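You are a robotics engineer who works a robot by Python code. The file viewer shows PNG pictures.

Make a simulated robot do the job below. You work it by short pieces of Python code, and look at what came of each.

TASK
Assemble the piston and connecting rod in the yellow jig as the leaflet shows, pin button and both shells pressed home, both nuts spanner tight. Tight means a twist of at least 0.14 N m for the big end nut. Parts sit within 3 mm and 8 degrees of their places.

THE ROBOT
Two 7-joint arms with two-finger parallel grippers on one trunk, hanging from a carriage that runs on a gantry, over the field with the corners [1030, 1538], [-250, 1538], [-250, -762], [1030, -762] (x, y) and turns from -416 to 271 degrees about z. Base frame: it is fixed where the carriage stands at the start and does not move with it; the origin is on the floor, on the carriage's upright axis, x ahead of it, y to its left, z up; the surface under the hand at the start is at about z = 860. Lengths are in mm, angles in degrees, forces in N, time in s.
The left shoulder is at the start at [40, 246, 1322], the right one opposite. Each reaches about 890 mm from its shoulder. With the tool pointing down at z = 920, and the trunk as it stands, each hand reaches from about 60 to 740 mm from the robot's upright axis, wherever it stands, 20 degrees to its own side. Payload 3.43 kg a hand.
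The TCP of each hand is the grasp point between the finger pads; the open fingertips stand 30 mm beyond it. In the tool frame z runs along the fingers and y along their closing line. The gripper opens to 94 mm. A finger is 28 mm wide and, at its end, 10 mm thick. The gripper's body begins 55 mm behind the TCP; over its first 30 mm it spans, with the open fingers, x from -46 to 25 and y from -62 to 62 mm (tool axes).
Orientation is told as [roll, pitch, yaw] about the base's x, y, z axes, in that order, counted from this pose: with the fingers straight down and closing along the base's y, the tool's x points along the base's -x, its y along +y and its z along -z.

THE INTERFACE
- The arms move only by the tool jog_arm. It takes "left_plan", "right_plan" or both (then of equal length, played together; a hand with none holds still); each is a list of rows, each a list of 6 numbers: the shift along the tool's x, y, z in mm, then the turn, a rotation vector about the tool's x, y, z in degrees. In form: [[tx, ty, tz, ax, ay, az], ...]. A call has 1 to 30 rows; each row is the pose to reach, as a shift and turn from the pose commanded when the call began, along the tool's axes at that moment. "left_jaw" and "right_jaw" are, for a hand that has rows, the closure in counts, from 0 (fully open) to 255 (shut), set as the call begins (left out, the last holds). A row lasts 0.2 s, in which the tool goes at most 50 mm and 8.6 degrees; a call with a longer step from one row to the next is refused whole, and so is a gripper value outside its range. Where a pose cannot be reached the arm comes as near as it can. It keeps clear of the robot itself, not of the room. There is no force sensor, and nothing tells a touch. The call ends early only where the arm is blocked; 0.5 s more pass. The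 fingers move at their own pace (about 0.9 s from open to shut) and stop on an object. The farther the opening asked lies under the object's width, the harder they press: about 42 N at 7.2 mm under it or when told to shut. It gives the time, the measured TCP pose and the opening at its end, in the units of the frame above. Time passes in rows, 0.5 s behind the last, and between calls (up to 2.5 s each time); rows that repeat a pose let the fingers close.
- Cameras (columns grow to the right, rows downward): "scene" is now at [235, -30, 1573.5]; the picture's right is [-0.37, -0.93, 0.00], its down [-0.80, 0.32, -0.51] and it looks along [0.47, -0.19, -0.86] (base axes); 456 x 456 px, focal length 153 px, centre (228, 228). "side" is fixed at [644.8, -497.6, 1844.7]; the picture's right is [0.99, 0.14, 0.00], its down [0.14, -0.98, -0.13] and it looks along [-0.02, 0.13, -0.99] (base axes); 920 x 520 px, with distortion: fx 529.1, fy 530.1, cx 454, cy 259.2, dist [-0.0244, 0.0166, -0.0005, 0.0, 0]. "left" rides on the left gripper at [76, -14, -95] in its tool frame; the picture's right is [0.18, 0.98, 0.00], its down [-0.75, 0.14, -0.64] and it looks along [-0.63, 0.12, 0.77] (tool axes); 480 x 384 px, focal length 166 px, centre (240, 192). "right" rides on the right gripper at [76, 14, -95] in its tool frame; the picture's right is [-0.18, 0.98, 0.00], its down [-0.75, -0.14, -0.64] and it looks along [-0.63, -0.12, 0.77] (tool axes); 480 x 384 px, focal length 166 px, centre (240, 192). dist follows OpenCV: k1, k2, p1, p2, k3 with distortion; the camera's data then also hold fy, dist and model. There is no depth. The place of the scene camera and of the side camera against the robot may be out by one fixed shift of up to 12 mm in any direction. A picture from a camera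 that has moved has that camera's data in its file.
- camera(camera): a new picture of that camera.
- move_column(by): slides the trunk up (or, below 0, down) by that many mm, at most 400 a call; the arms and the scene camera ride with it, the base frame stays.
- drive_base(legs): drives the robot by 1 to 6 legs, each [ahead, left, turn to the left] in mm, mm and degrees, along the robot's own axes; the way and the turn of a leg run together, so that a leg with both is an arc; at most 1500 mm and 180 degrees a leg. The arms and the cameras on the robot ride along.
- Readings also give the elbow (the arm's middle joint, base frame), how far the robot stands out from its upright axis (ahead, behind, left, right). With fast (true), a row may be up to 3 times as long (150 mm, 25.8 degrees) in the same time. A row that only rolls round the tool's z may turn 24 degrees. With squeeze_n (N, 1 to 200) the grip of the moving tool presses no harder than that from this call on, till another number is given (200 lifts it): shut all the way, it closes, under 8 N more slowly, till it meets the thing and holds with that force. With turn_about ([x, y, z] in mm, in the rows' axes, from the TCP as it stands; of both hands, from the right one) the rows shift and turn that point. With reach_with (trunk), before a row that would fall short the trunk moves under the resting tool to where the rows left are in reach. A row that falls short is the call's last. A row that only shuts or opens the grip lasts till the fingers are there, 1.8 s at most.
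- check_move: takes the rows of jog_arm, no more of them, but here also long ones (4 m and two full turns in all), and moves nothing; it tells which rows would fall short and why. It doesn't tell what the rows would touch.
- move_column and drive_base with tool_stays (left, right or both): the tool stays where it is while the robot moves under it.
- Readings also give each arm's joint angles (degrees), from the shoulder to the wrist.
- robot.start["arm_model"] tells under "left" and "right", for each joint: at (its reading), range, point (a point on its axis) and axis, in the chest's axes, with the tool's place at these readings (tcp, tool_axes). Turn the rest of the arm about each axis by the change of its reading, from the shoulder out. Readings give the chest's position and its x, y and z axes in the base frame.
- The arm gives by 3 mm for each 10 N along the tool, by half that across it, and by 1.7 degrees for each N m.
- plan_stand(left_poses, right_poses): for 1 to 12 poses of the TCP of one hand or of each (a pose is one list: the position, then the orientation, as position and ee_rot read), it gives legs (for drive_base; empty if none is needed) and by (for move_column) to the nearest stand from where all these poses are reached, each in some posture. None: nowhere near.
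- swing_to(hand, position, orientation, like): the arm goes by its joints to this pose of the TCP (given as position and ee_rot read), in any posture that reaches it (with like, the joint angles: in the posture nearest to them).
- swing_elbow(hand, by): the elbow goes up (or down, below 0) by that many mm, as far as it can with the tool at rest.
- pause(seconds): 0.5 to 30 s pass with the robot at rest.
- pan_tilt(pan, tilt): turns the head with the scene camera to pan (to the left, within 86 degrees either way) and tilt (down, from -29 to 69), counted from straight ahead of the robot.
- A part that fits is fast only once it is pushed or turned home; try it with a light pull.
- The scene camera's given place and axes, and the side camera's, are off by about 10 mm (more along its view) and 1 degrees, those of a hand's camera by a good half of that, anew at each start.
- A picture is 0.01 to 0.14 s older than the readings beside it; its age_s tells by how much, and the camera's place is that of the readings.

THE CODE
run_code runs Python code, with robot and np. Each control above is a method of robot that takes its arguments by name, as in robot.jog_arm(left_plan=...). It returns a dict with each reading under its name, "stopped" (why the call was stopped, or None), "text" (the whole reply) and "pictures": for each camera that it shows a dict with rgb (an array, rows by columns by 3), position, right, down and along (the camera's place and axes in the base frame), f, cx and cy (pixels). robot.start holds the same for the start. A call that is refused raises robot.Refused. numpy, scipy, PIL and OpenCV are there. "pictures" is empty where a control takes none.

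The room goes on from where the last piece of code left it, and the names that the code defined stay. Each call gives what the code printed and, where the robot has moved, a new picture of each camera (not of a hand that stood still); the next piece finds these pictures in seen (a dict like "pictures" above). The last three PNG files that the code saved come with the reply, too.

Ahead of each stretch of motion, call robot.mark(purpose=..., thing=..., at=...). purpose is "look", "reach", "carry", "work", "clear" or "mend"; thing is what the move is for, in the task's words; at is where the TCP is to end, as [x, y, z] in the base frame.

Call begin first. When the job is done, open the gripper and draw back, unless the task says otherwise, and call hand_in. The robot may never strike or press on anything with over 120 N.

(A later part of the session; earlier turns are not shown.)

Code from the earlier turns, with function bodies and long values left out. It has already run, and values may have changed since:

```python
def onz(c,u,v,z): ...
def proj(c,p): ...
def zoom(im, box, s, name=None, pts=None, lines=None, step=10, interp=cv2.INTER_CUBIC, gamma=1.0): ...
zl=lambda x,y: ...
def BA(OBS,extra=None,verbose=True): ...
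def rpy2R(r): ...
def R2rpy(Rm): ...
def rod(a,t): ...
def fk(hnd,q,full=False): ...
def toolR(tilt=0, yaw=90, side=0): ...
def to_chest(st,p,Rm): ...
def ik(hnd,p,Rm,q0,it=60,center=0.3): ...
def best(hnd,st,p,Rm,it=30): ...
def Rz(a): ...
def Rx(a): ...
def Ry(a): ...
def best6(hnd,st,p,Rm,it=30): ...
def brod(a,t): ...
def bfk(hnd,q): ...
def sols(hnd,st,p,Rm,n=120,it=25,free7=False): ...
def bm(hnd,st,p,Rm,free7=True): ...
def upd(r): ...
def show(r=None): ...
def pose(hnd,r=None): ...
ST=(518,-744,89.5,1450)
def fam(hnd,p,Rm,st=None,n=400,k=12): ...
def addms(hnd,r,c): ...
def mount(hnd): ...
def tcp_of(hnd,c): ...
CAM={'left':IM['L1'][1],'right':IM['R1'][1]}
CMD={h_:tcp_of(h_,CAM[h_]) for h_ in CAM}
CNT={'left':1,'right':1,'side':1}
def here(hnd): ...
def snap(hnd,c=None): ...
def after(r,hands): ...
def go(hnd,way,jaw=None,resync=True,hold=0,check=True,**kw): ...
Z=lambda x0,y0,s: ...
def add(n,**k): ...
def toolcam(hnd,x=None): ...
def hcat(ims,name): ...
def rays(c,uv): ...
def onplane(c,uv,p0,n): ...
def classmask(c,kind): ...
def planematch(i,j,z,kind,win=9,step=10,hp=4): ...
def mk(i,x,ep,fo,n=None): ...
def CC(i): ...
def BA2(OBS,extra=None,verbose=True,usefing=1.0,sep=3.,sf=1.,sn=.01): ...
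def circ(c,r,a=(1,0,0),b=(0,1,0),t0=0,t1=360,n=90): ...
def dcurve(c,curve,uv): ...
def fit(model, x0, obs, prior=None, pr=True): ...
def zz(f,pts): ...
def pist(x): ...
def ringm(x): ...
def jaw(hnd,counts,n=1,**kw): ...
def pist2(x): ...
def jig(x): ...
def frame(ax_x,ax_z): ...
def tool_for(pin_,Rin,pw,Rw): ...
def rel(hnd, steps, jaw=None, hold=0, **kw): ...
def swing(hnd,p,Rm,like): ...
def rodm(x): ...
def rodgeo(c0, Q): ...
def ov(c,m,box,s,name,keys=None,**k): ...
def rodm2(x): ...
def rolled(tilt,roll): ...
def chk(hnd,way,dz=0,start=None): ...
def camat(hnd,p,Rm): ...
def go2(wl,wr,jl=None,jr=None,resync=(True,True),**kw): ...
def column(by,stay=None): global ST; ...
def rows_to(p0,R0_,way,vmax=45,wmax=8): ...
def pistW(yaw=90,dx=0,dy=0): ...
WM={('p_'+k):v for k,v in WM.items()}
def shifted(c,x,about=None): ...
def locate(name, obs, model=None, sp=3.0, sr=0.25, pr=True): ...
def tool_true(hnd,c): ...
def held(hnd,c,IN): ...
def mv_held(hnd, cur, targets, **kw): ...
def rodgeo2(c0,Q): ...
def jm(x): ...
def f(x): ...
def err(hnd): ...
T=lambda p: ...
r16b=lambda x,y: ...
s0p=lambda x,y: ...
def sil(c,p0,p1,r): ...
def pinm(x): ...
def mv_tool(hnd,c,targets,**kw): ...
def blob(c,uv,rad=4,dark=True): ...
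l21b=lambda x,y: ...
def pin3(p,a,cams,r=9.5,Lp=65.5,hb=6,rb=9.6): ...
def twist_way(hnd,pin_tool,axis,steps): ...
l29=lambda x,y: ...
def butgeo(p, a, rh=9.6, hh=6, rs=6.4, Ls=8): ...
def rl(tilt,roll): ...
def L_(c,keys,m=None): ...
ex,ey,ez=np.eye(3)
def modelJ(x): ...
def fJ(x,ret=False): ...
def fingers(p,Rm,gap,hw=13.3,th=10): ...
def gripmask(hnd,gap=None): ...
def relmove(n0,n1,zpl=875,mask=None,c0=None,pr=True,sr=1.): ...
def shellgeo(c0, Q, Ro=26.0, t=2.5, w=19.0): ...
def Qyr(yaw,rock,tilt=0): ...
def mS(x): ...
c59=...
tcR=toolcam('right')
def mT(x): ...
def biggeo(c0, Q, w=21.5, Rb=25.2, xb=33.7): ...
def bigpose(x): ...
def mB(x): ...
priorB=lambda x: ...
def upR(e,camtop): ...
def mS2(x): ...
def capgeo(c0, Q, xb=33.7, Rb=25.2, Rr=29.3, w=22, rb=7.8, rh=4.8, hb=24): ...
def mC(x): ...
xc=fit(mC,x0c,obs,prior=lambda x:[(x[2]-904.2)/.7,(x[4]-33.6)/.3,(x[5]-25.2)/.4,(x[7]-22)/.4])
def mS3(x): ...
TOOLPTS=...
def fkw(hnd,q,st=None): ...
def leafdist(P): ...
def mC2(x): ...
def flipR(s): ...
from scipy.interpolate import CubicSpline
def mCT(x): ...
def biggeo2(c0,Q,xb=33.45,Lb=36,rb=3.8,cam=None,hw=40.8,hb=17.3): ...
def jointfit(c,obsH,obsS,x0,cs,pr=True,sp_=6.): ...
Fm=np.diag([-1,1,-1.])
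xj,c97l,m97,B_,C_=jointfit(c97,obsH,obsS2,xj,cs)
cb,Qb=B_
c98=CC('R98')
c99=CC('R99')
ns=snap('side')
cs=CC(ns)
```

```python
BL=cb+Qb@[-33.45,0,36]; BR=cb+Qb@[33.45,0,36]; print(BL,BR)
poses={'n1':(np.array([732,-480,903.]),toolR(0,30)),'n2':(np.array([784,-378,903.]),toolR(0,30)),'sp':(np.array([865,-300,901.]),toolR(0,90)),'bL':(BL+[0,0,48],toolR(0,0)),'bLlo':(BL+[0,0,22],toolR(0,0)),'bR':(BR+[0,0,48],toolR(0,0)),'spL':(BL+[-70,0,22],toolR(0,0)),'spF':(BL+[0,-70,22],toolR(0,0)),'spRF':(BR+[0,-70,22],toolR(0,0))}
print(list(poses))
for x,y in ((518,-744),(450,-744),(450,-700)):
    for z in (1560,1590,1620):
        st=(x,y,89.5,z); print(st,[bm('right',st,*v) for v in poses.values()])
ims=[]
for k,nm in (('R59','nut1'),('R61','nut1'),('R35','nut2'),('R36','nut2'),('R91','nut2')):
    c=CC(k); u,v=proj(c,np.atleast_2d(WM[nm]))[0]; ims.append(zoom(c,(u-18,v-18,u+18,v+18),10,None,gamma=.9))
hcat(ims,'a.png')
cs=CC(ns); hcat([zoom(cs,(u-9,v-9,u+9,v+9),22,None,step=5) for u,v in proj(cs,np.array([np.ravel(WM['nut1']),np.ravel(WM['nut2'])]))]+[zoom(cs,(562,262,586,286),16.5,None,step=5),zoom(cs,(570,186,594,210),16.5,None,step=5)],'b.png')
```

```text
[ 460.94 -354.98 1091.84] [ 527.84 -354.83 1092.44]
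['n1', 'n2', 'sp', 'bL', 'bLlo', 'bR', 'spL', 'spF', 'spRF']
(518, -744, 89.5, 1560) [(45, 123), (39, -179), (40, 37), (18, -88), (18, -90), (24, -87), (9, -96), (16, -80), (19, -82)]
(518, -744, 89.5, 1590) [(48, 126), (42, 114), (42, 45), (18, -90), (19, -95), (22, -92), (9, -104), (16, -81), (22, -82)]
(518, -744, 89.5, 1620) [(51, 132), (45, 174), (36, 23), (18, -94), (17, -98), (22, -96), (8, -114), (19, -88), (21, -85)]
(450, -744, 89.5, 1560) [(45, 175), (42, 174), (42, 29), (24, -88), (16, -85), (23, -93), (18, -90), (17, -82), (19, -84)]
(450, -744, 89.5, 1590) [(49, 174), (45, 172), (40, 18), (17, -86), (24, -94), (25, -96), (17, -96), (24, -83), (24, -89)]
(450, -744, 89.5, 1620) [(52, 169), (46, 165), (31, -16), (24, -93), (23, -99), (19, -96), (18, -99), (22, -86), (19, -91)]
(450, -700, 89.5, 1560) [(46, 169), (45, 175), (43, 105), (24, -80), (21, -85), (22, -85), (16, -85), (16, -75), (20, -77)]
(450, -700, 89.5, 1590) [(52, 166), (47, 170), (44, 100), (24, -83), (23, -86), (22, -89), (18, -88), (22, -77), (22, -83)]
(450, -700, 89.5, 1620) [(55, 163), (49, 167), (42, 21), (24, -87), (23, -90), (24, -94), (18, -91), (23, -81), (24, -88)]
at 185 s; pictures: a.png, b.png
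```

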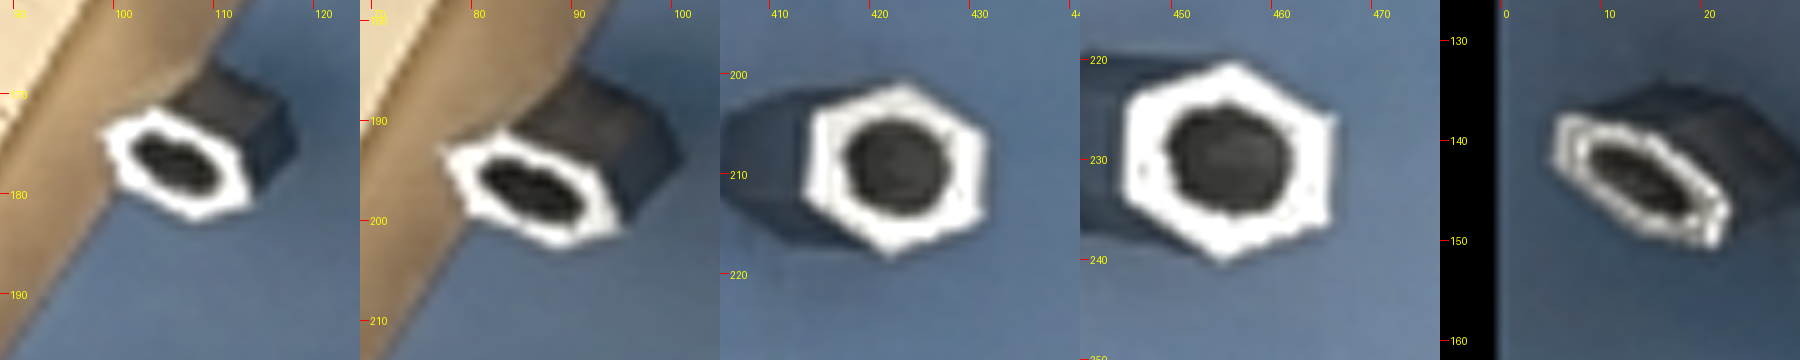

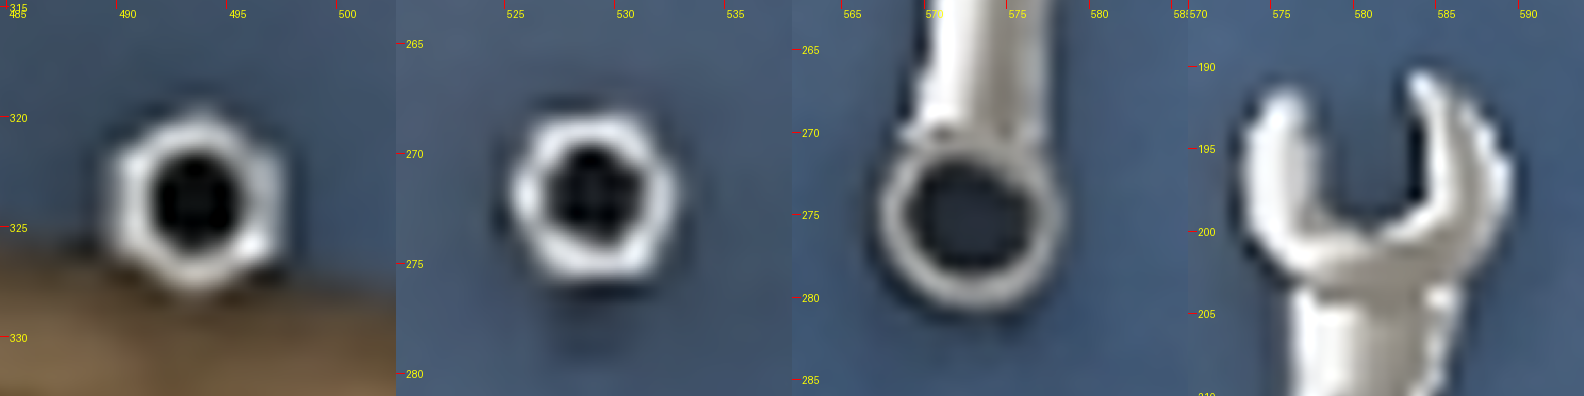

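```python
def hexfit(c,px,z):
    P=np.array([onz(c,u,v,z) for u,v in px]); m=P.mean(0); d=P-m; a=np.arctan2(d[:,1],d[:,0])
    return m,np.linalg.norm(d,axis=1).mean(),np.degrees(np.angle(np.exp(6j*a).sum()))/6
print('nut2',hexfit(CC('R36'),[(455.7,220.3),(466.2,226),(465.8,236.5),(455,240.3),(445.3,234),(445.8,224)],878.9))
print('nut1',hexfit(c59,[(104,171.3),(112,175.3),(113.8,181),(108,182.7),(100.5,179),(98.7,173.7)],878.9))
pa,Ra=CMD['right']
def pathR(s,yaw1): return rod(ex,np.radians(116*(1-s)))@toolR(0,90+(yaw1-90)*s)
print(np.abs(pathR(0,180)-Ra).max())
kn=np.array([pa+[0,-45,5],[560,-440,1070],[660,-425,1040],[750,-395,990],[784,-378.3,945]])
sp=CubicSpline(np.linspace(0,1,len(kn)),kn)
YN2=188
wr=[(pa+[0,-20,2],Ra,20),(pa+[0,-45,5],Ra,25)]+[(sp(s_),pathR(s_,YN2),50,8.6) for s_ in np.linspace(0,1,20)[1:]]
print(len(rows_to(pa,Ra,wr)))
for w in wr[::2]:
    P=w[0]+TOOLPTS@w[1].T; print(w[0].round(),'minz',P[:,2].min().round(),'cam',(w[0]+w[1]@[85,14,-100]).round(),'maxy',P[:,1].max().round(),bm('right',ST,w[0],w[1]))
print(chk('right',wr[1::2]+[wr[-1],(np.array([784,-378.3,903]),toolR(0,YN2))]))
pl,Rl=here('left'); print(chk('left',[(np.array([170,-470,990.]),Rl)]))
```

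```text
nut2 (array([ 782.23, -376.66,  878.9 ]), np.float64(7.613349496771725), np.float64(15.783770527614479))
nut1 (array([ 732.33, -480.62,  878.9 ]), np.float64(7.601428305884975), np.float64(-24.16279614633839))
0.011580235599972233
24
[ 494. -394. 1069.] minz 930.0 cam [ 481. -445.  948.] maxy -360.0 (24, -1)
[ 503. -427. 1074.] minz 941.0 cam [ 497. -492.  959.] maxy -392.0 (26, -13)
[ 529. -437. 1074.] minz 959.0 cam [ 539. -525.  976.] maxy -403.0 (30, -30)
[ 565. -440. 1069.] minz 976.0 cam [ 589. -546.  995.] maxy -407.0 (20, -41)
[ 606. -436. 1059.] minz 991.0 cam [ 645. -554. 1014.] maxy -393.0 (12, -54)
[ 649. -428. 1044.] minz 979.0 cam [ 701. -548. 1033.] maxy -373.0 (6, -66)
[ 692. -416. 1025.] minz 958.0 cam [ 755. -530. 1047.] maxy -351.0 (4, 105)
[ 730. -403. 1004.] minz 940.0 cam [ 803. -499. 1057.] maxy -331.0 (5, -86)
[ 760. -391.  982.] minz 926.0 cam [ 840. -461. 1060.] maxy -316.0 (12, -116)
[ 779. -382.  961.] minz 918.0 cam [ 864. -420. 1056.] maxy -309.0 (20, 60)
[ 784. -378.  945.] minz 915.0 cam [ 870. -380. 1045.] maxy -310.0 (21, 53)
(12, 'every row is in reach')
(1, 'every row is in reach')
at 185 s; pictures: scene, side
```

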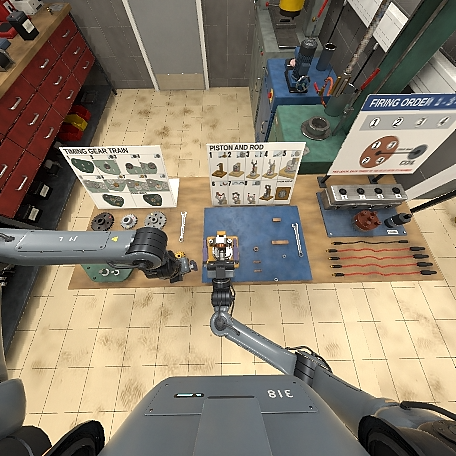

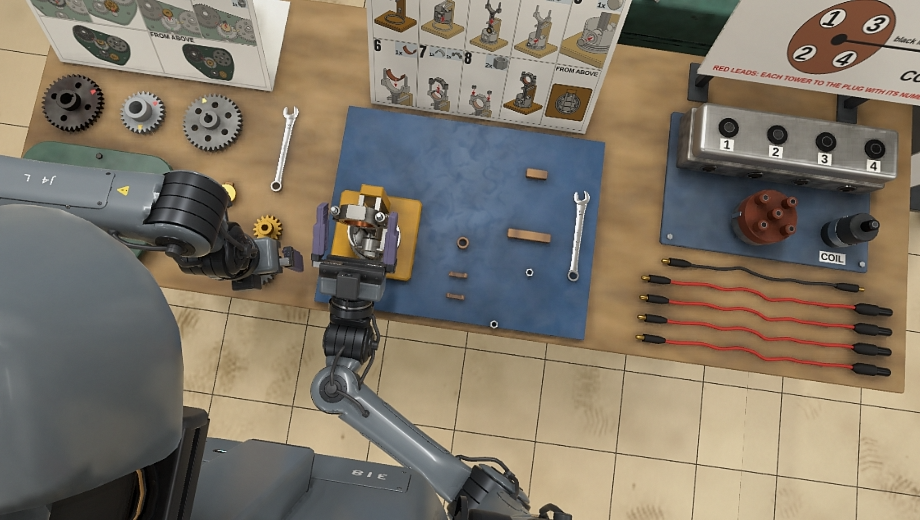

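```python
YN2=193
r=go('right',[(pa+[0,-20,2],Ra,20),(pa+[0,-48,5],Ra,28)],resync=False)
zoom(CAM['right'],(150,30,330,190),5.5,'b.png',gamma=0.6)
kn=np.array([pa+[0,-48,5],[562,-438,1068],[665,-400,1035],[752,-376,980],[783.5,-377.8,930]])
sp=CubicSpline(np.linspace(0,1,len(kn)),kn)
wr=[(sp(s_),pathR(s_,YN2),50,8.6) for s_ in np.linspace(0,1,21)[1:]]
robot.mark(purpose='reach',thing='big end nut',at=[784,-378,903])
r=go2([(np.array([170,-470,990.]),Rl,12)],wr,jr=186,resync=(True,False))
c=CC('R%d'%CNT['right'])
zoom(c,(200,110,290,200),10,'a.png',gamma=.9,pts=proj(c,np.atleast_2d(WM['nut2'])))
```

```text
R102 t 186.5 stop None tcp [ 493.8  -422.17 1071.5 ] rpy [179.43 -63.06 -89.16] err [-0.45 -0.58 -0.32] [ 0.2   0.23 -0.19] gap 93.9 q [-13.9, 2.8, -66.1, 93.0, 65.3, 39.5, 0.1]
L47 t 191.1 stop None tcp [ 170.58 -470.84  989.36] rpy [ -0.02   0.12 -74.68] err [ 0.58 -0.84 -0.64] [-0.1   0.   -0.02] gap 93.7 q [83.3, 79.1, -114.6, 132.5, -66.6, -21.7, -25.1]
R103 t 191.1 stop None tcp [ 781.79 -377.2   929.26] rpy [  -0.04   -0.11 -166.95] err [-1.71  0.6  -0.74] [0.01 0.11 0.05] gap 25.6 q [-8.7, -8.1, 11.8, 115.5, -21.7, -106.4, -95.6]
at 191 s; pictures: scene, right, left, side, b.png, a.png
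```

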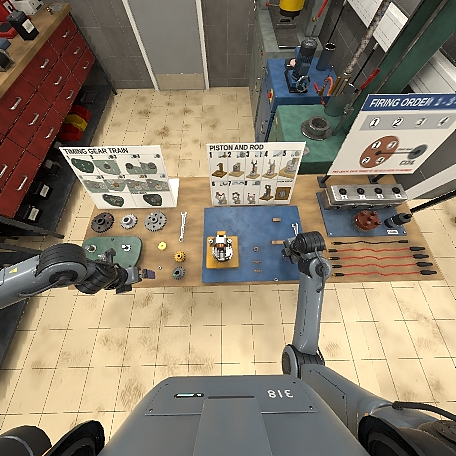

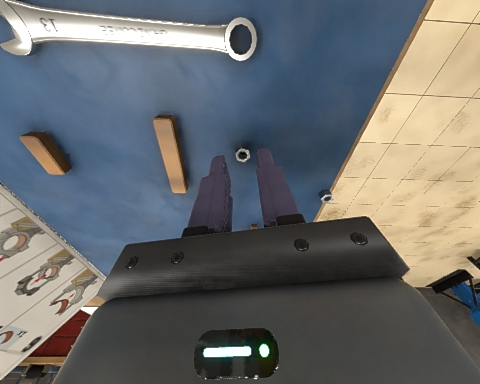

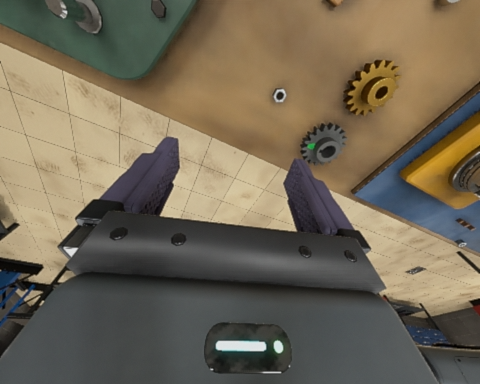

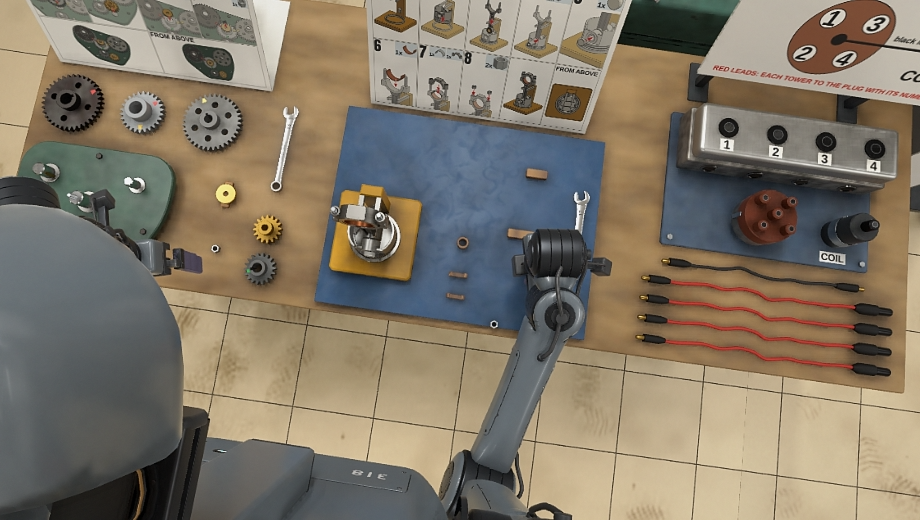

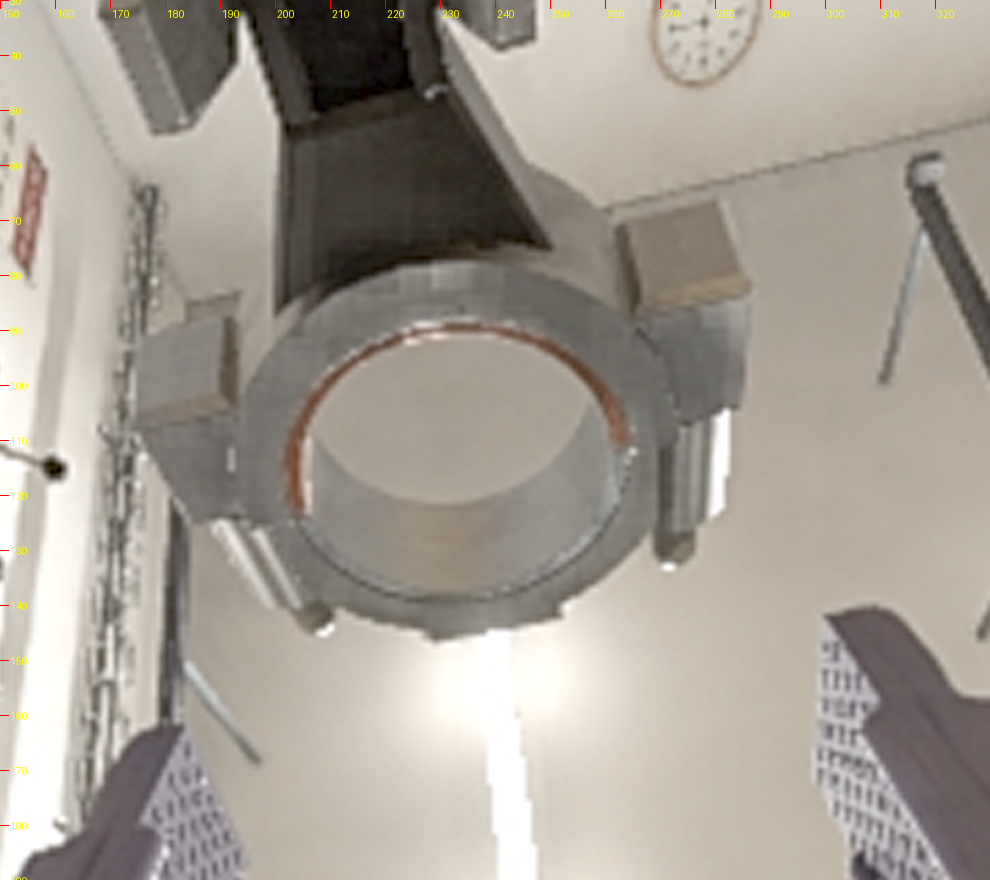

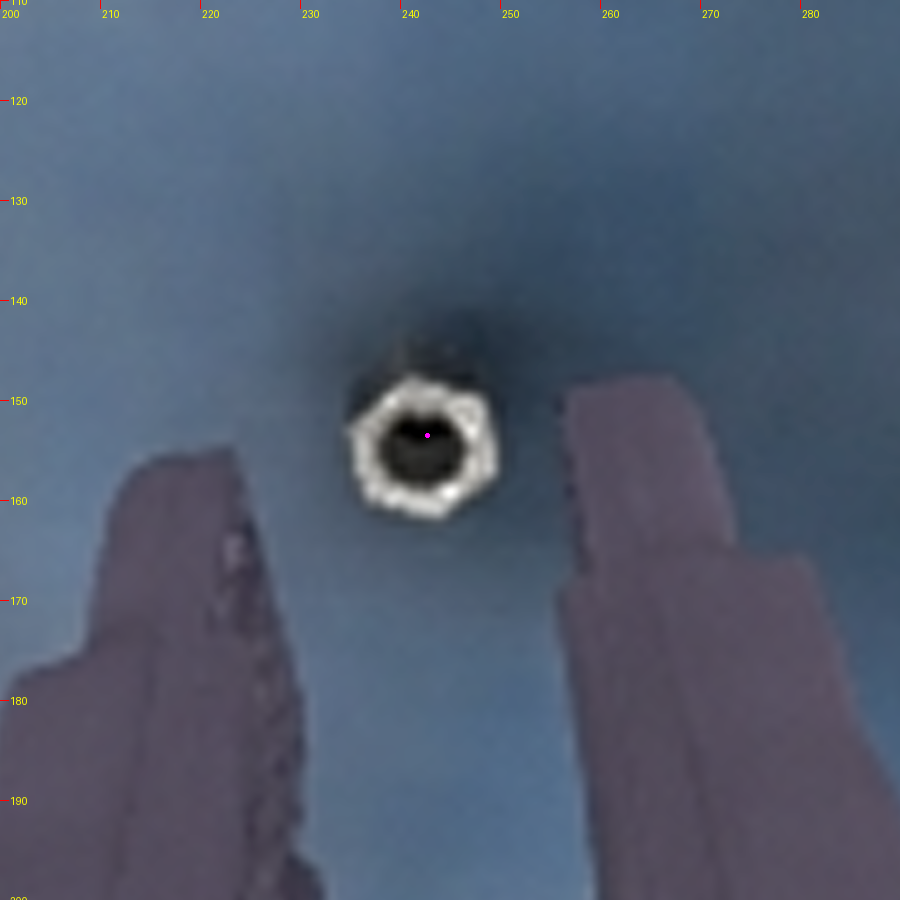

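```python
c=CC('R103'); kk=['nut1','spring','restC']
zoom(c,(0,0,270,80),3.7,'a.png',gamma=1.3,pts=[proj(c,np.atleast_2d(WM[k]))[0] for k in kk])
hcat([zoom(c,(215,10,270,70),9,None,gamma=1.0,pts=[proj(c,np.atleast_2d(WM[k]))[0] for k in kk]),zoom(c,(310,160,365,220),9,None,pts=[proj(c,np.atleast_2d(WM[k]))[0] for k in kk],lines=L_(c,['matF2'])),zoom(c,(15,120,75,180),9,None,pts=[proj(c,np.atleast_2d(WM[k]))[0] for k in kk])],'b.png')
```

```text
at 191 s; pictures: a.png, b.png
```

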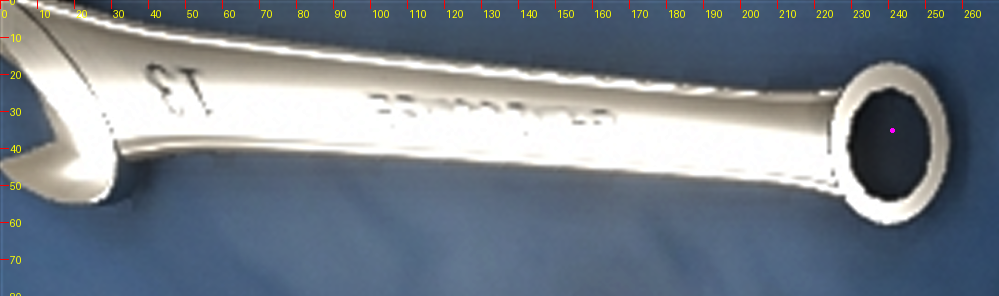

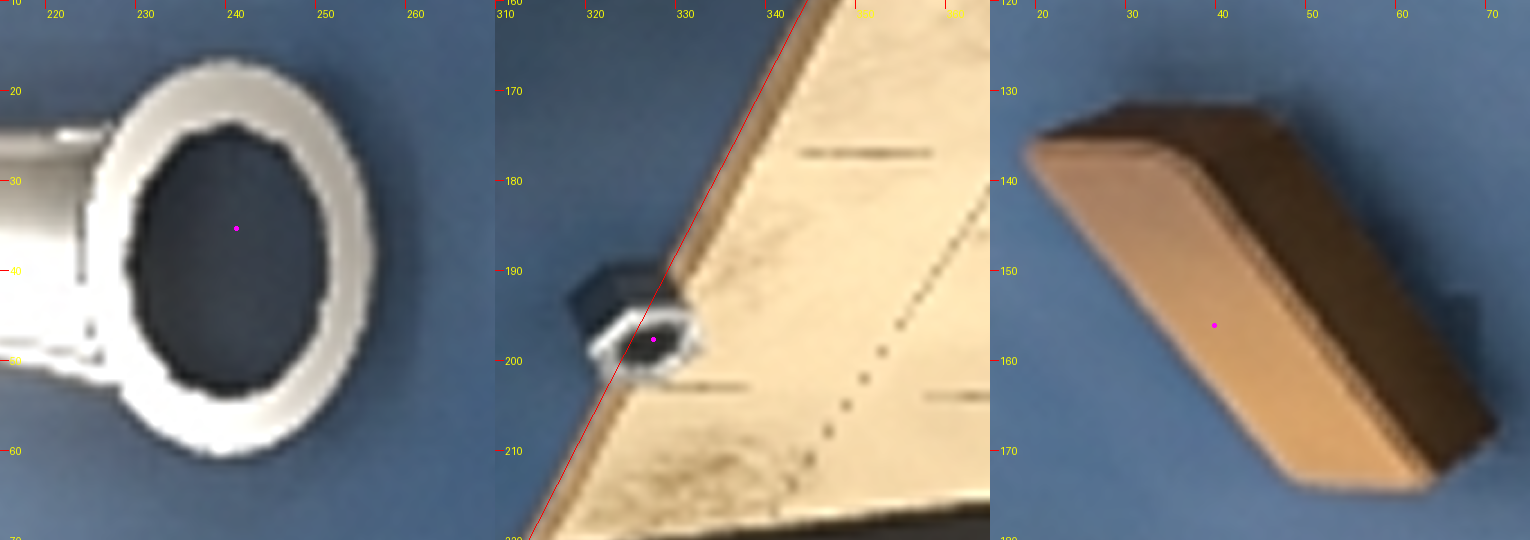

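```python
z1=Z(215,10,9); z2=Z(310,160,9); z3=Z(15,120,9); za=Z(200,110,10)
restpx=np.array(zz(z3,[(1018-990,140),(1172-990,138),(1440-990,492),(1290-990,492)]))
c103=locate('R103',[('spring',[z1(229,265)]),('nut1',[z2(645-495,345)]),('matF2',zz(z2,[(803-495,0),(710-495,180),(560-495,470)])),('nut2',[za(423,451)]),('restC',[(40.8,156.3)])],sr=.35)
hx=hexfit(c103,zz(za,[(412,376),(484,394),(499,472),(441,521),(366,501),(348,430)]),878.9); print(hx)
pt,Rt=tool_true('right',c103); print(pt,R2rpy(Rt))
yaw=193+((hx[2]-193+30)%60-30); Rn=toolR(0,yaw); N2=hx[0]-0.55*Rn[:,1]; print(yaw)
r=mv_tool('right',c103,[(np.r_[N2[:2],914],Rn,16),(np.r_[N2[:2],904.0],Rn,10)])
r=jaw('right',255,squeeze_n=25)
zoom(CAM['right'],(215,140,275,200),14,'a.png',gamma=.9)
```

```text
R103 shift [ 1.59 -0.56  0.4   0.11 -0.03  0.17] sd [0.75 0.55 0.57 0.17 0.3  0.13] rms [0.36, 0.46, 0.08, 0.16, 0.43]
(array([ 783.99, -378.67,  878.9 ]), np.float64(7.687718135332638), np.float64(15.902112690524076))
[ 783.45 -377.8   929.6 ] [  -0.14   -0.05 -166.78]
195.90211269052406
R104 t 191.9 stop None tcp [ 782.71 -376.17  903.98] rpy [  -0.02   -0.13 -164.21] err [-1.18  1.96 -0.42] [0.11 0.22 0.11] gap 25.6 q [-9.1, -6.8, 11.5, 111.5, -22.7, -102.2, -96.4]
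R105 t 193.2 stop None tcp [ 782.92 -376.34  904.18] rpy [  -0.05   -0.12 -164.21] err [-0.97  1.79 -0.22] [0.13 0.22 0.1 ] gap 12.4 q [-9.1, -6.8, 11.6, 111.6, -22.8, -102.2, -96.4]
at 193 s; pictures: scene, right, side, a.png
```

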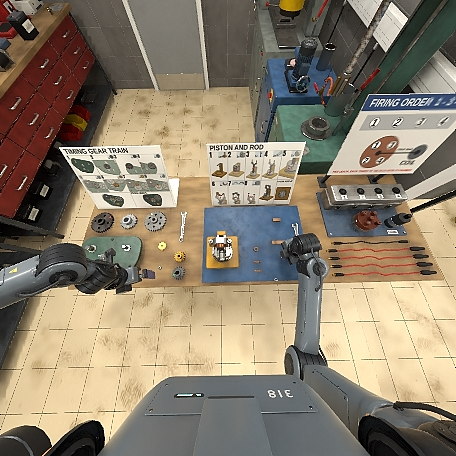

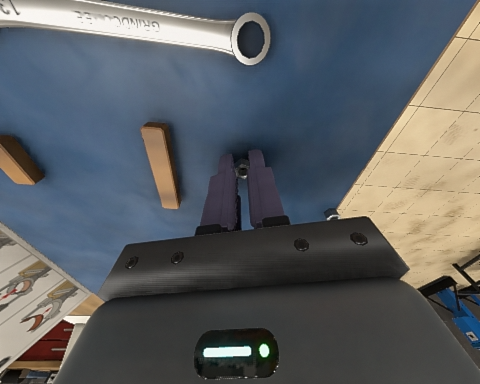

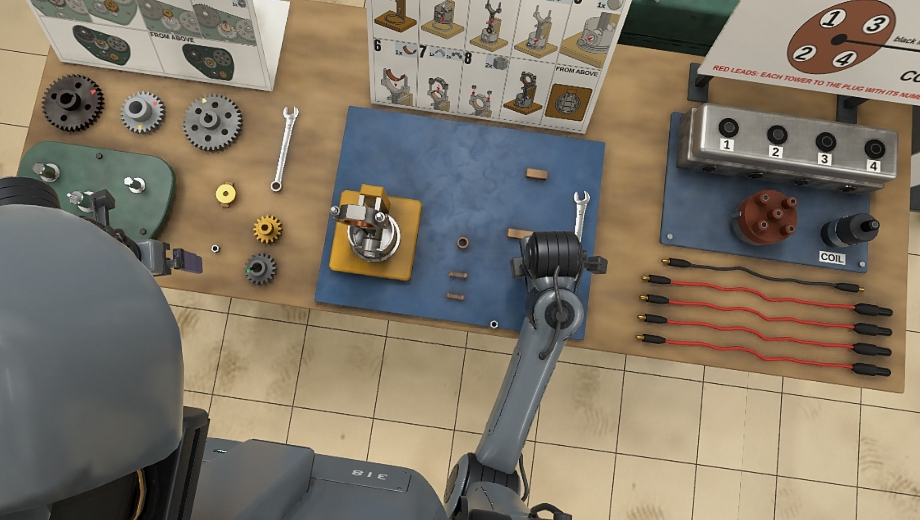

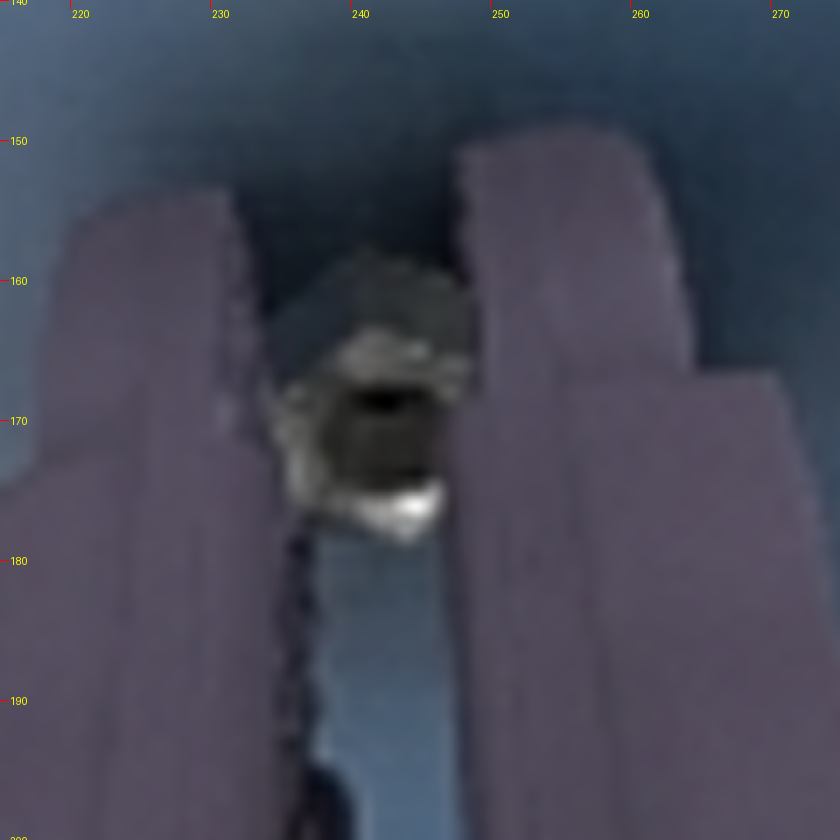

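```python
P,_=onplane(tcR,np.array([[242.65,171.2]]),[0,0,25.1],[0,0,1]); NUT_IN=P[0].copy(); print('nut top in tool',NUT_IN)
robot.mark(purpose='carry',thing='big end nut',at=[528,-355,1127])
r=column(215)
Y0=250
pa,Ra=CMD['right']
way=[(np.array([700,-370,1150]),toolR(0,212)),(np.array([580,-357,1150]),toolR(0,238)),(np.array([528,-355,1146]),toolR(0,Y0),30),(np.array([528,-355,1139]),toolR(0,Y0),8)]
r=go('right',way,resync=False)
c=CC('R%d'%CNT['right'])
zoom(c,(170,90,340,220),6,'a.png',gamma=.8,pts=proj(c,np.array([BL,BR])))
```

```text
nut top in tool [-1.31  0.49 25.1 ]
L48 t 196.4 stop None tcp [ 170.36 -469.74 1203.4 ] rpy [  0.02   0.26 -74.71] err [ 0.36  0.26 -1.6 ] [ 0.05 -0.01 -0.05] gap 93.7 q [85.5, 79.0, -116.9, 132.6, -66.3, -21.5, -25.0]
R106 t 196.4 stop None tcp [ 783.31 -376.55 1118.42] rpy [   0.05   -0.09 -164.24] err [-0.58  1.58 -0.98] [0.05 0.16 0.07] gap 12.3 q [-9.1, -7.1, 11.9, 111.6, -23.6, -102.4, -95.9]
R107 t 198.7 stop None tcp [ 527.31 -354.71 1139.14] rpy [  -0.11    0.07 -109.95] err [-0.69  0.29  0.14] [0.1  0.08 0.05] gap 12.3 q [2.7, -9.3, -23.7, 96.9, -29.7, -105.0, -107.4]
at 199 s; pictures: scene, right, left, side, a.png
```

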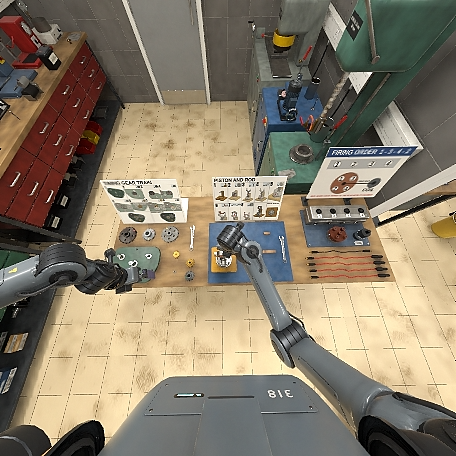

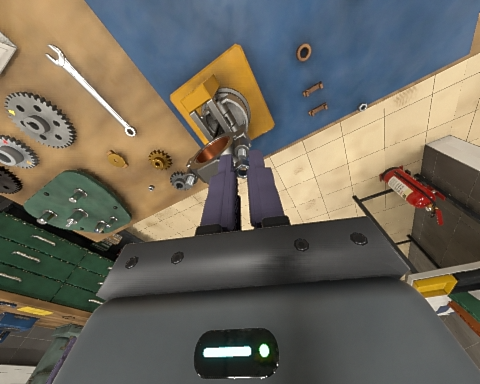

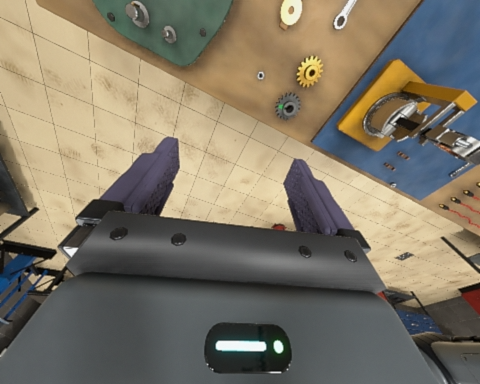

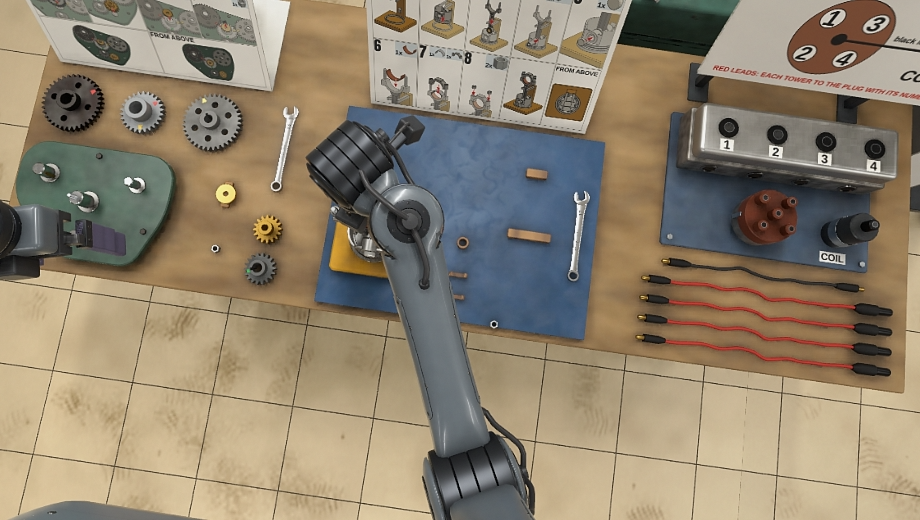

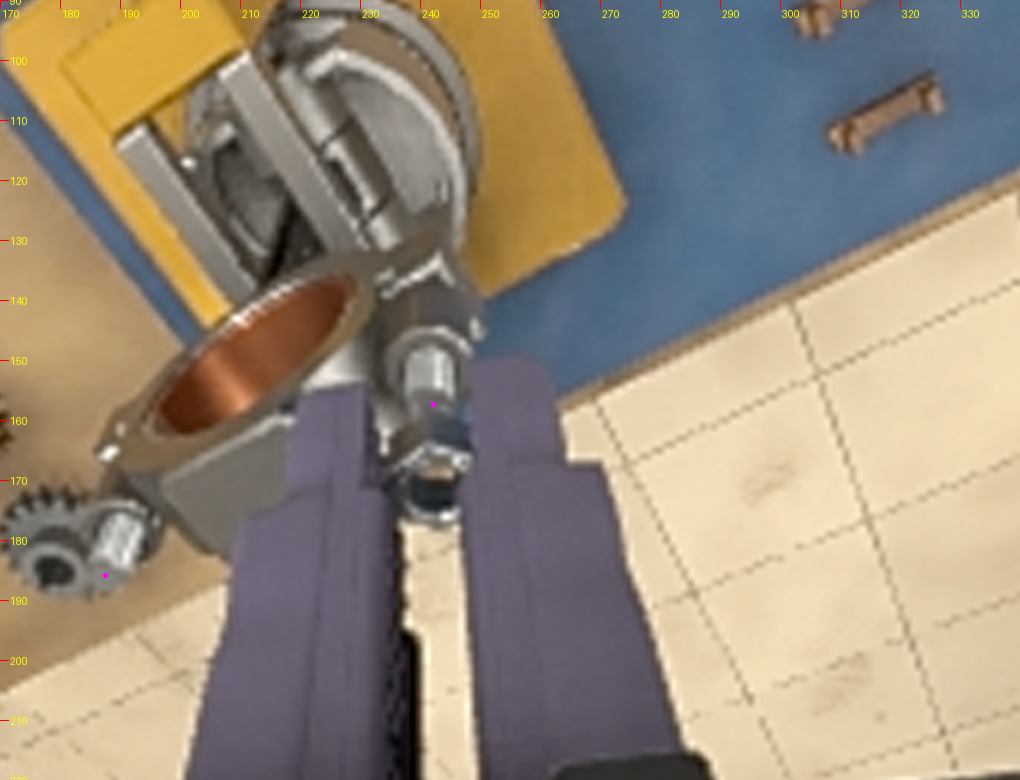

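```python
c107=CC('R107'); nl=snap('left'); cl=CC(nl)
zoom(c107,(175,125,265,195),11.5,'a.png',gamma=.8)
zoom(c107,(170,35,380,135),5,'b.png',gamma=.8,pts=[proj(c107,np.atleast_2d(WM[k]))[0] for k in ['postBL','postBR','postFL','postFR','ring','nut1']])
zoom(cl,(430,120,480,180),14,'c.png',gamma=.9,pts=proj(cl,np.array([BL,BR])))
```

```text
at 199 s; pictures: a.png, b.png, c.png
```

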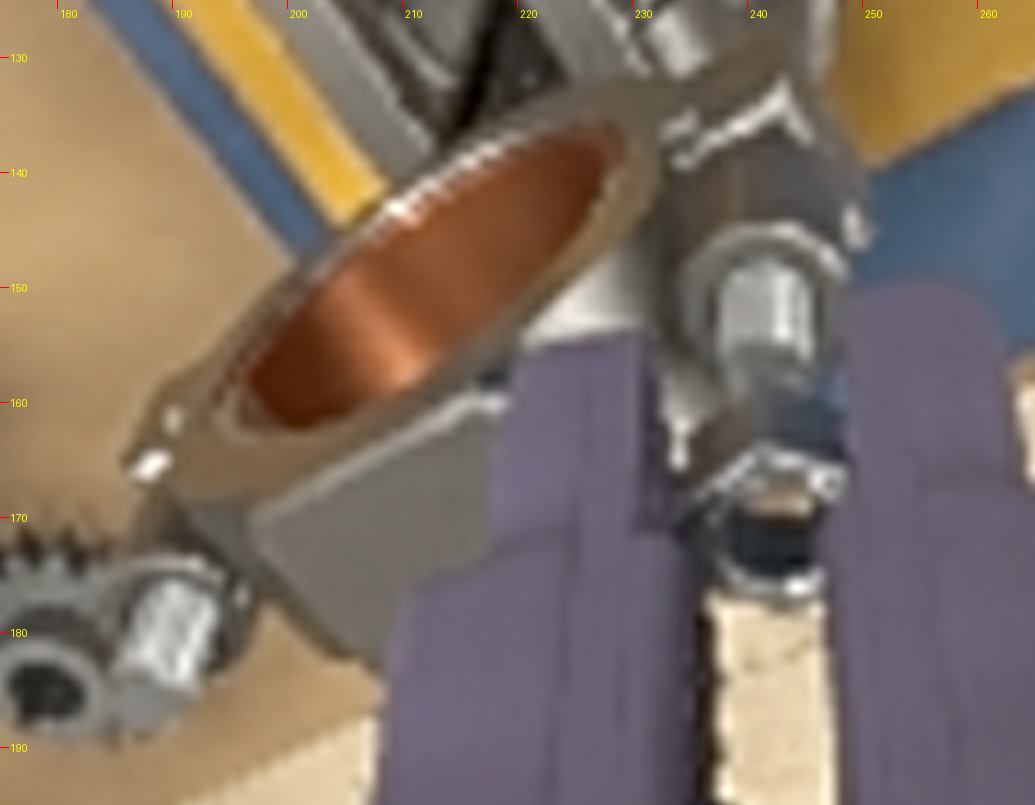

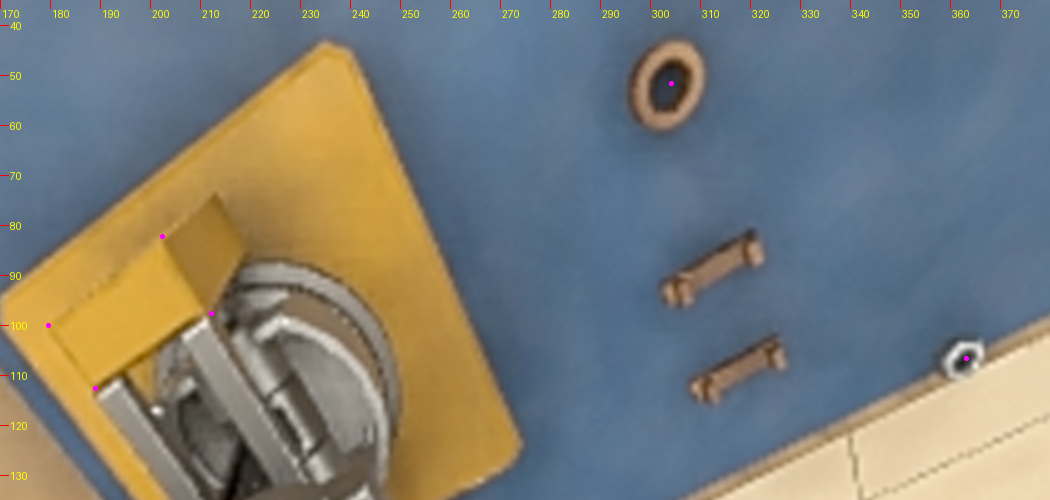

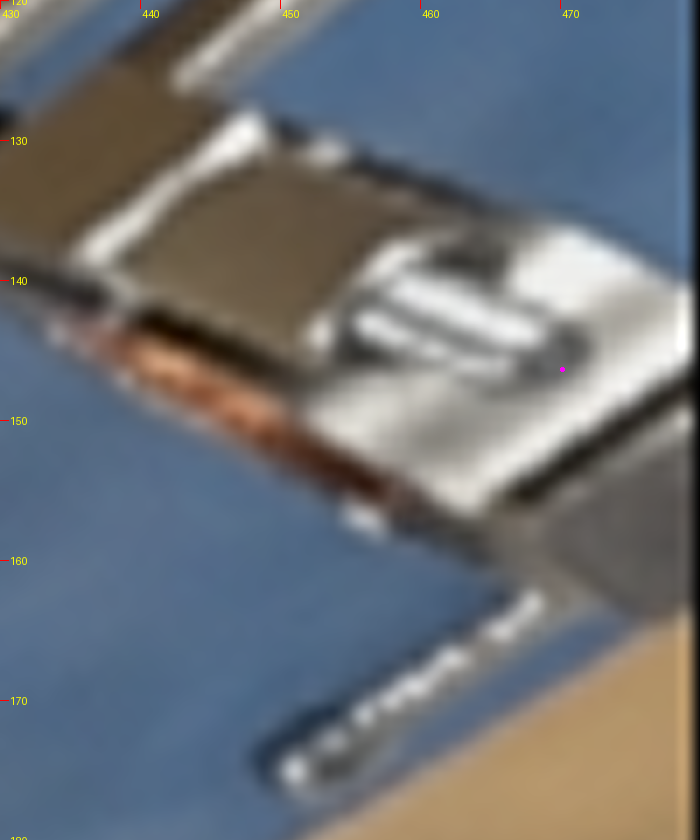

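```python
za=Z(175,125,11.5); zb=Z(170,35,5)
c107l=locate('R107',[('ring',[zb(667,85)]),('nut1',[zb(963,359)]),('postBR',[zb(160,240)]),('postBL',[zb(48,327)]),('postFL',[zb(92,392)]),('postFR',[zb(208,313)]),('matF2',zz(zb,[(1040,313),(700,488)]))],sr=.3)
def asm(x):
    cb,Qb=bigpose(x[:6]); m=biggeo2(cb,Qb); g=capgeo(cb,Qb@Fm,*xc[4:10],21.9)
    m['bossR']=g['boss2L']; m['bossL']=g['boss2R']; m['gR']=g['gL']; m['gL']=g['gR']; return m
obs=[(c107l,'tipR',[za(765,375)]),(c107l,'tipL',[za(142,702)]),(c107l,'bossR',zz(za,[(765,222),(681,292),(848,285),(700,245),(825,243)])),(c107l,'bossL',zz(za,[(190,557),(246,605)]))]
xa=fit(asm,xj[6:12],obs,prior=lambda x:np.r_[priorB(x),(x[5]-133.65)/.3])
m=asm(xa); pt,Rt=tool_true('right',c107l); nb=pt+Rt@(NUT_IN+[0,0,9.6])
print('tipR',m['tipR'],'tipL',m['tipL'],'nut bottom',nb,'tool',pt,R2rpy(Rt))
ov(c107l,m,(175,125,265,195),11.5,'a.png',gamma=.8,keys=['bossR','bossL','tipcR','tipcL','boreB','topR'])
```

```text
R107 shift [ 0.82  0.08  1.01 -0.04 -0.06 -0.13] sd [1.24 0.93 1.2  0.19 0.23 0.15] rms [0.02, 0.26, 0.17, 0.25, 0.36, 0.31, 0.38]
x [-356.93   -0.53   -0.59   -0.02  495.78  133.67] sd [1.39 0.25 0.49 0.36 0.69 0.27] rms [0.13, 0.03, 0.13, 0.14]
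tipR [[ 527.65 -355.2  1092.47]] tipL [[ 460.76 -355.18 1091.84]] nut bottom [ 528.08 -355.98 1105.46] tool [ 528.08 -354.62 1140.16] [  -0.04    0.06 -110.08]
at 199 s; pictures: a.png
```

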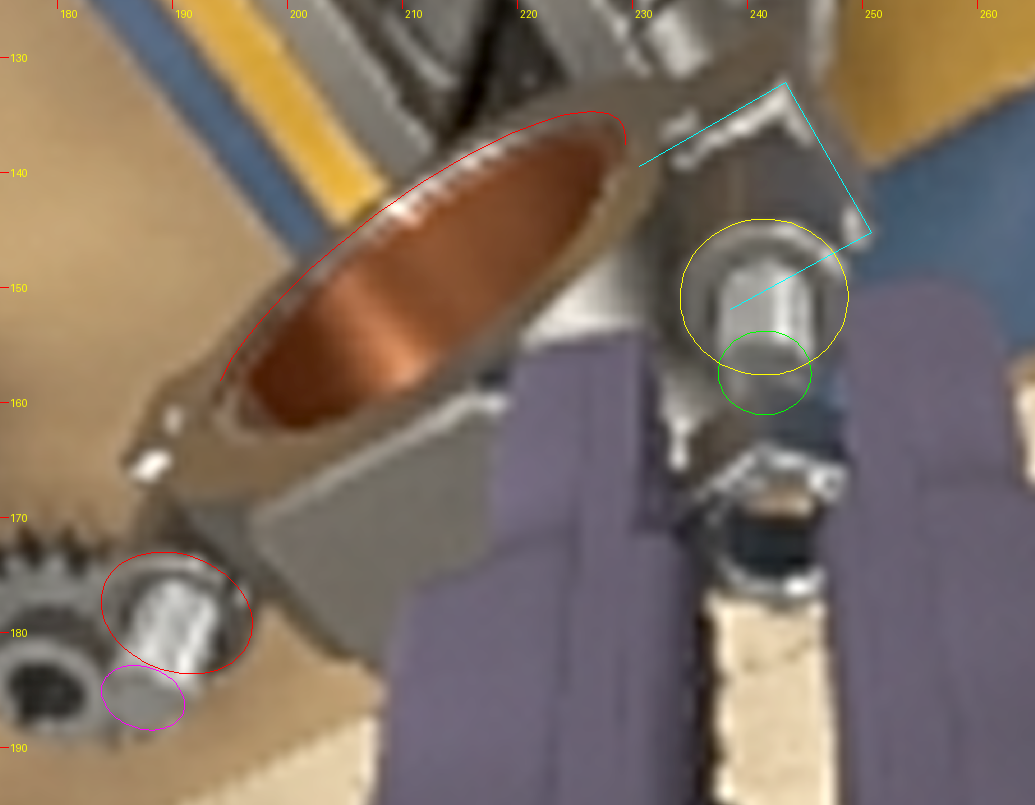

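```python
d=m['tipR'][0]-nb
r=rel('right',[(d+[0,0,5],8),(d+[0,0,1.5],4)])
c108=CC('R108')
zoom(c108,(175,130,265,200),11.5,'a.png',gamma=.8)
```

```text
R108 t 199.6 stop None tcp [ 525.31 -351.89 1128.16] rpy [  -0.08   -0.02 -109.95] err [-2.26  2.33  0.65] [0.01 0.08 0.05] gap 12.3 q [3.1, -8.5, -24.2, 95.1, -29.7, -103.1, -106.6]
at 200 s; pictures: scene, right, side, a.png
```

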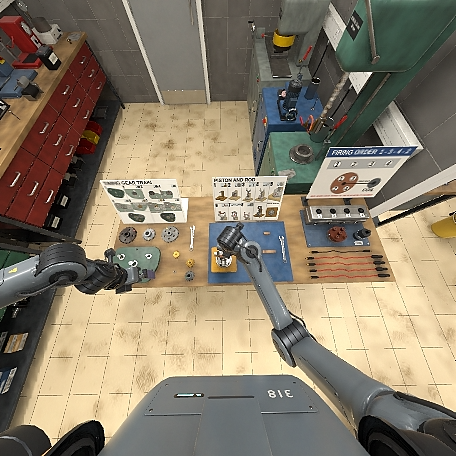

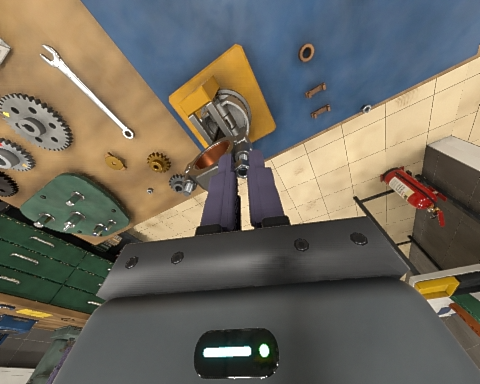

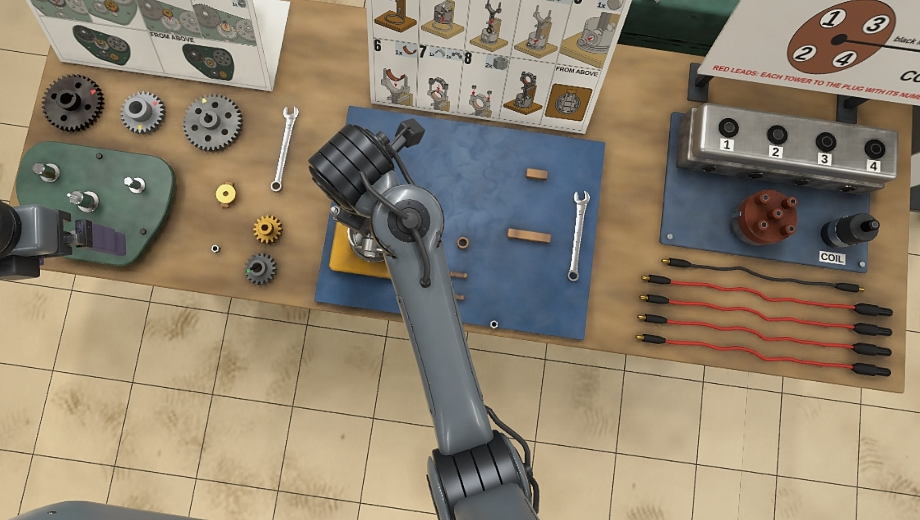

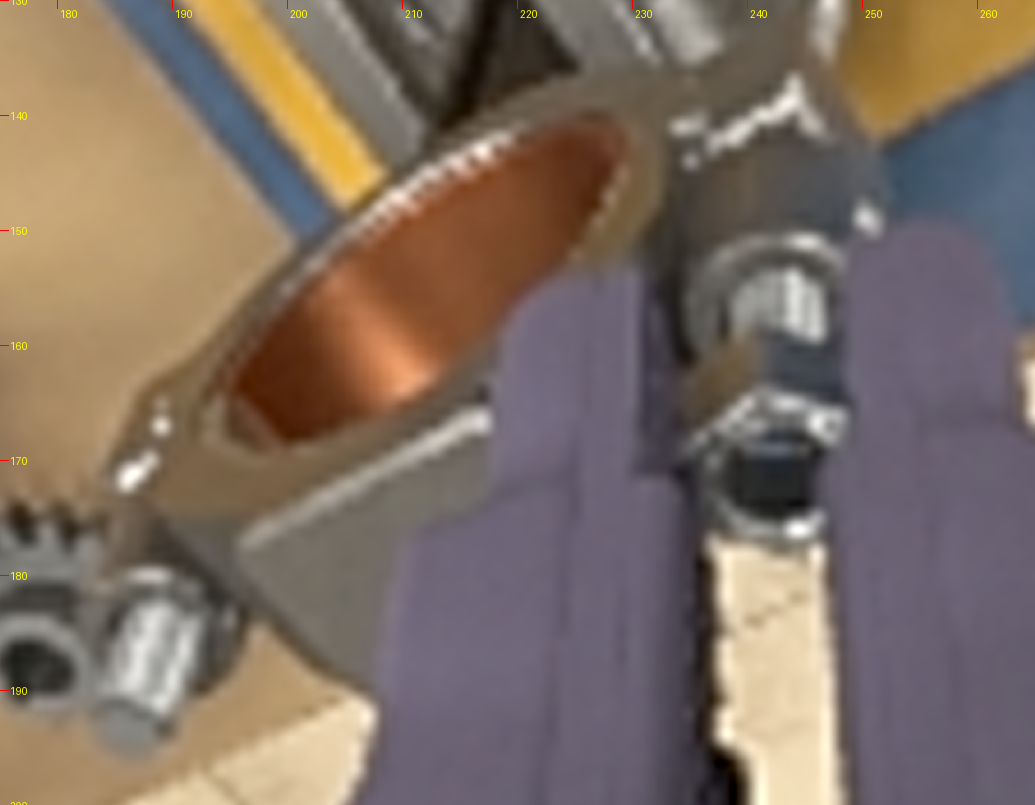

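```python
WM.update({'as_'+k:v for k,v in m.items()})
za=Z(175,130,11.5)
c108l=locate('R108',[('as_tipL',[za(133,727)]),('as_bossR',zz(za,[(775,231),(686,305),(705,258),(840,250)])),('as_bossL',zz(za,[(160,565),(245,620)]))],sp=1.5,sr=.15)
pt,Rt=tool_true('right',c108l); nb=pt+Rt@(NUT_IN+[0,0,9.6]); print(nb-m['tipR'][0],pt)
print(proj(c108l,m['tipR']),proj(c108l,nb[None]))
```

```text
R108 shift [ 2.62 -0.86  2.09 -0.05 -0.03 -0.04] sd [0.61 0.59 1.01 0.16 0.15 0.15] rms [0.24, 0.33, 0.16]
[0.24 0.98 3.12] [ 527.92 -352.79 1130.28]
[[242.85 164.55]] [[242.62 165.43]]
at 200 s; pictures: none, as the robot has not moved
```

```python
robot.mark(purpose='work',thing='big end nut',at=[528,-355,1120])
r=rel('right',[((-0.2,-0.5,-2),2),((-0.2,-0.5,-5),2)])
c109=CC('R109')
zoom(c109,(175,130,265,200),11.5,'a.png',gamma=.8)
```

```text
R109 t 200.7 stop None tcp [ 525.61 -353.61 1124.61] rpy [  -0.2    -0.04 -109.88] err [-1.76  1.11  2.11] [0.03 0.2  0.12] gap 12.3 q [3.0, -8.3, -24.4, 94.6, -29.8, -102.4, -106.4]
at 201 s; pictures: scene, right, side, a.png
```

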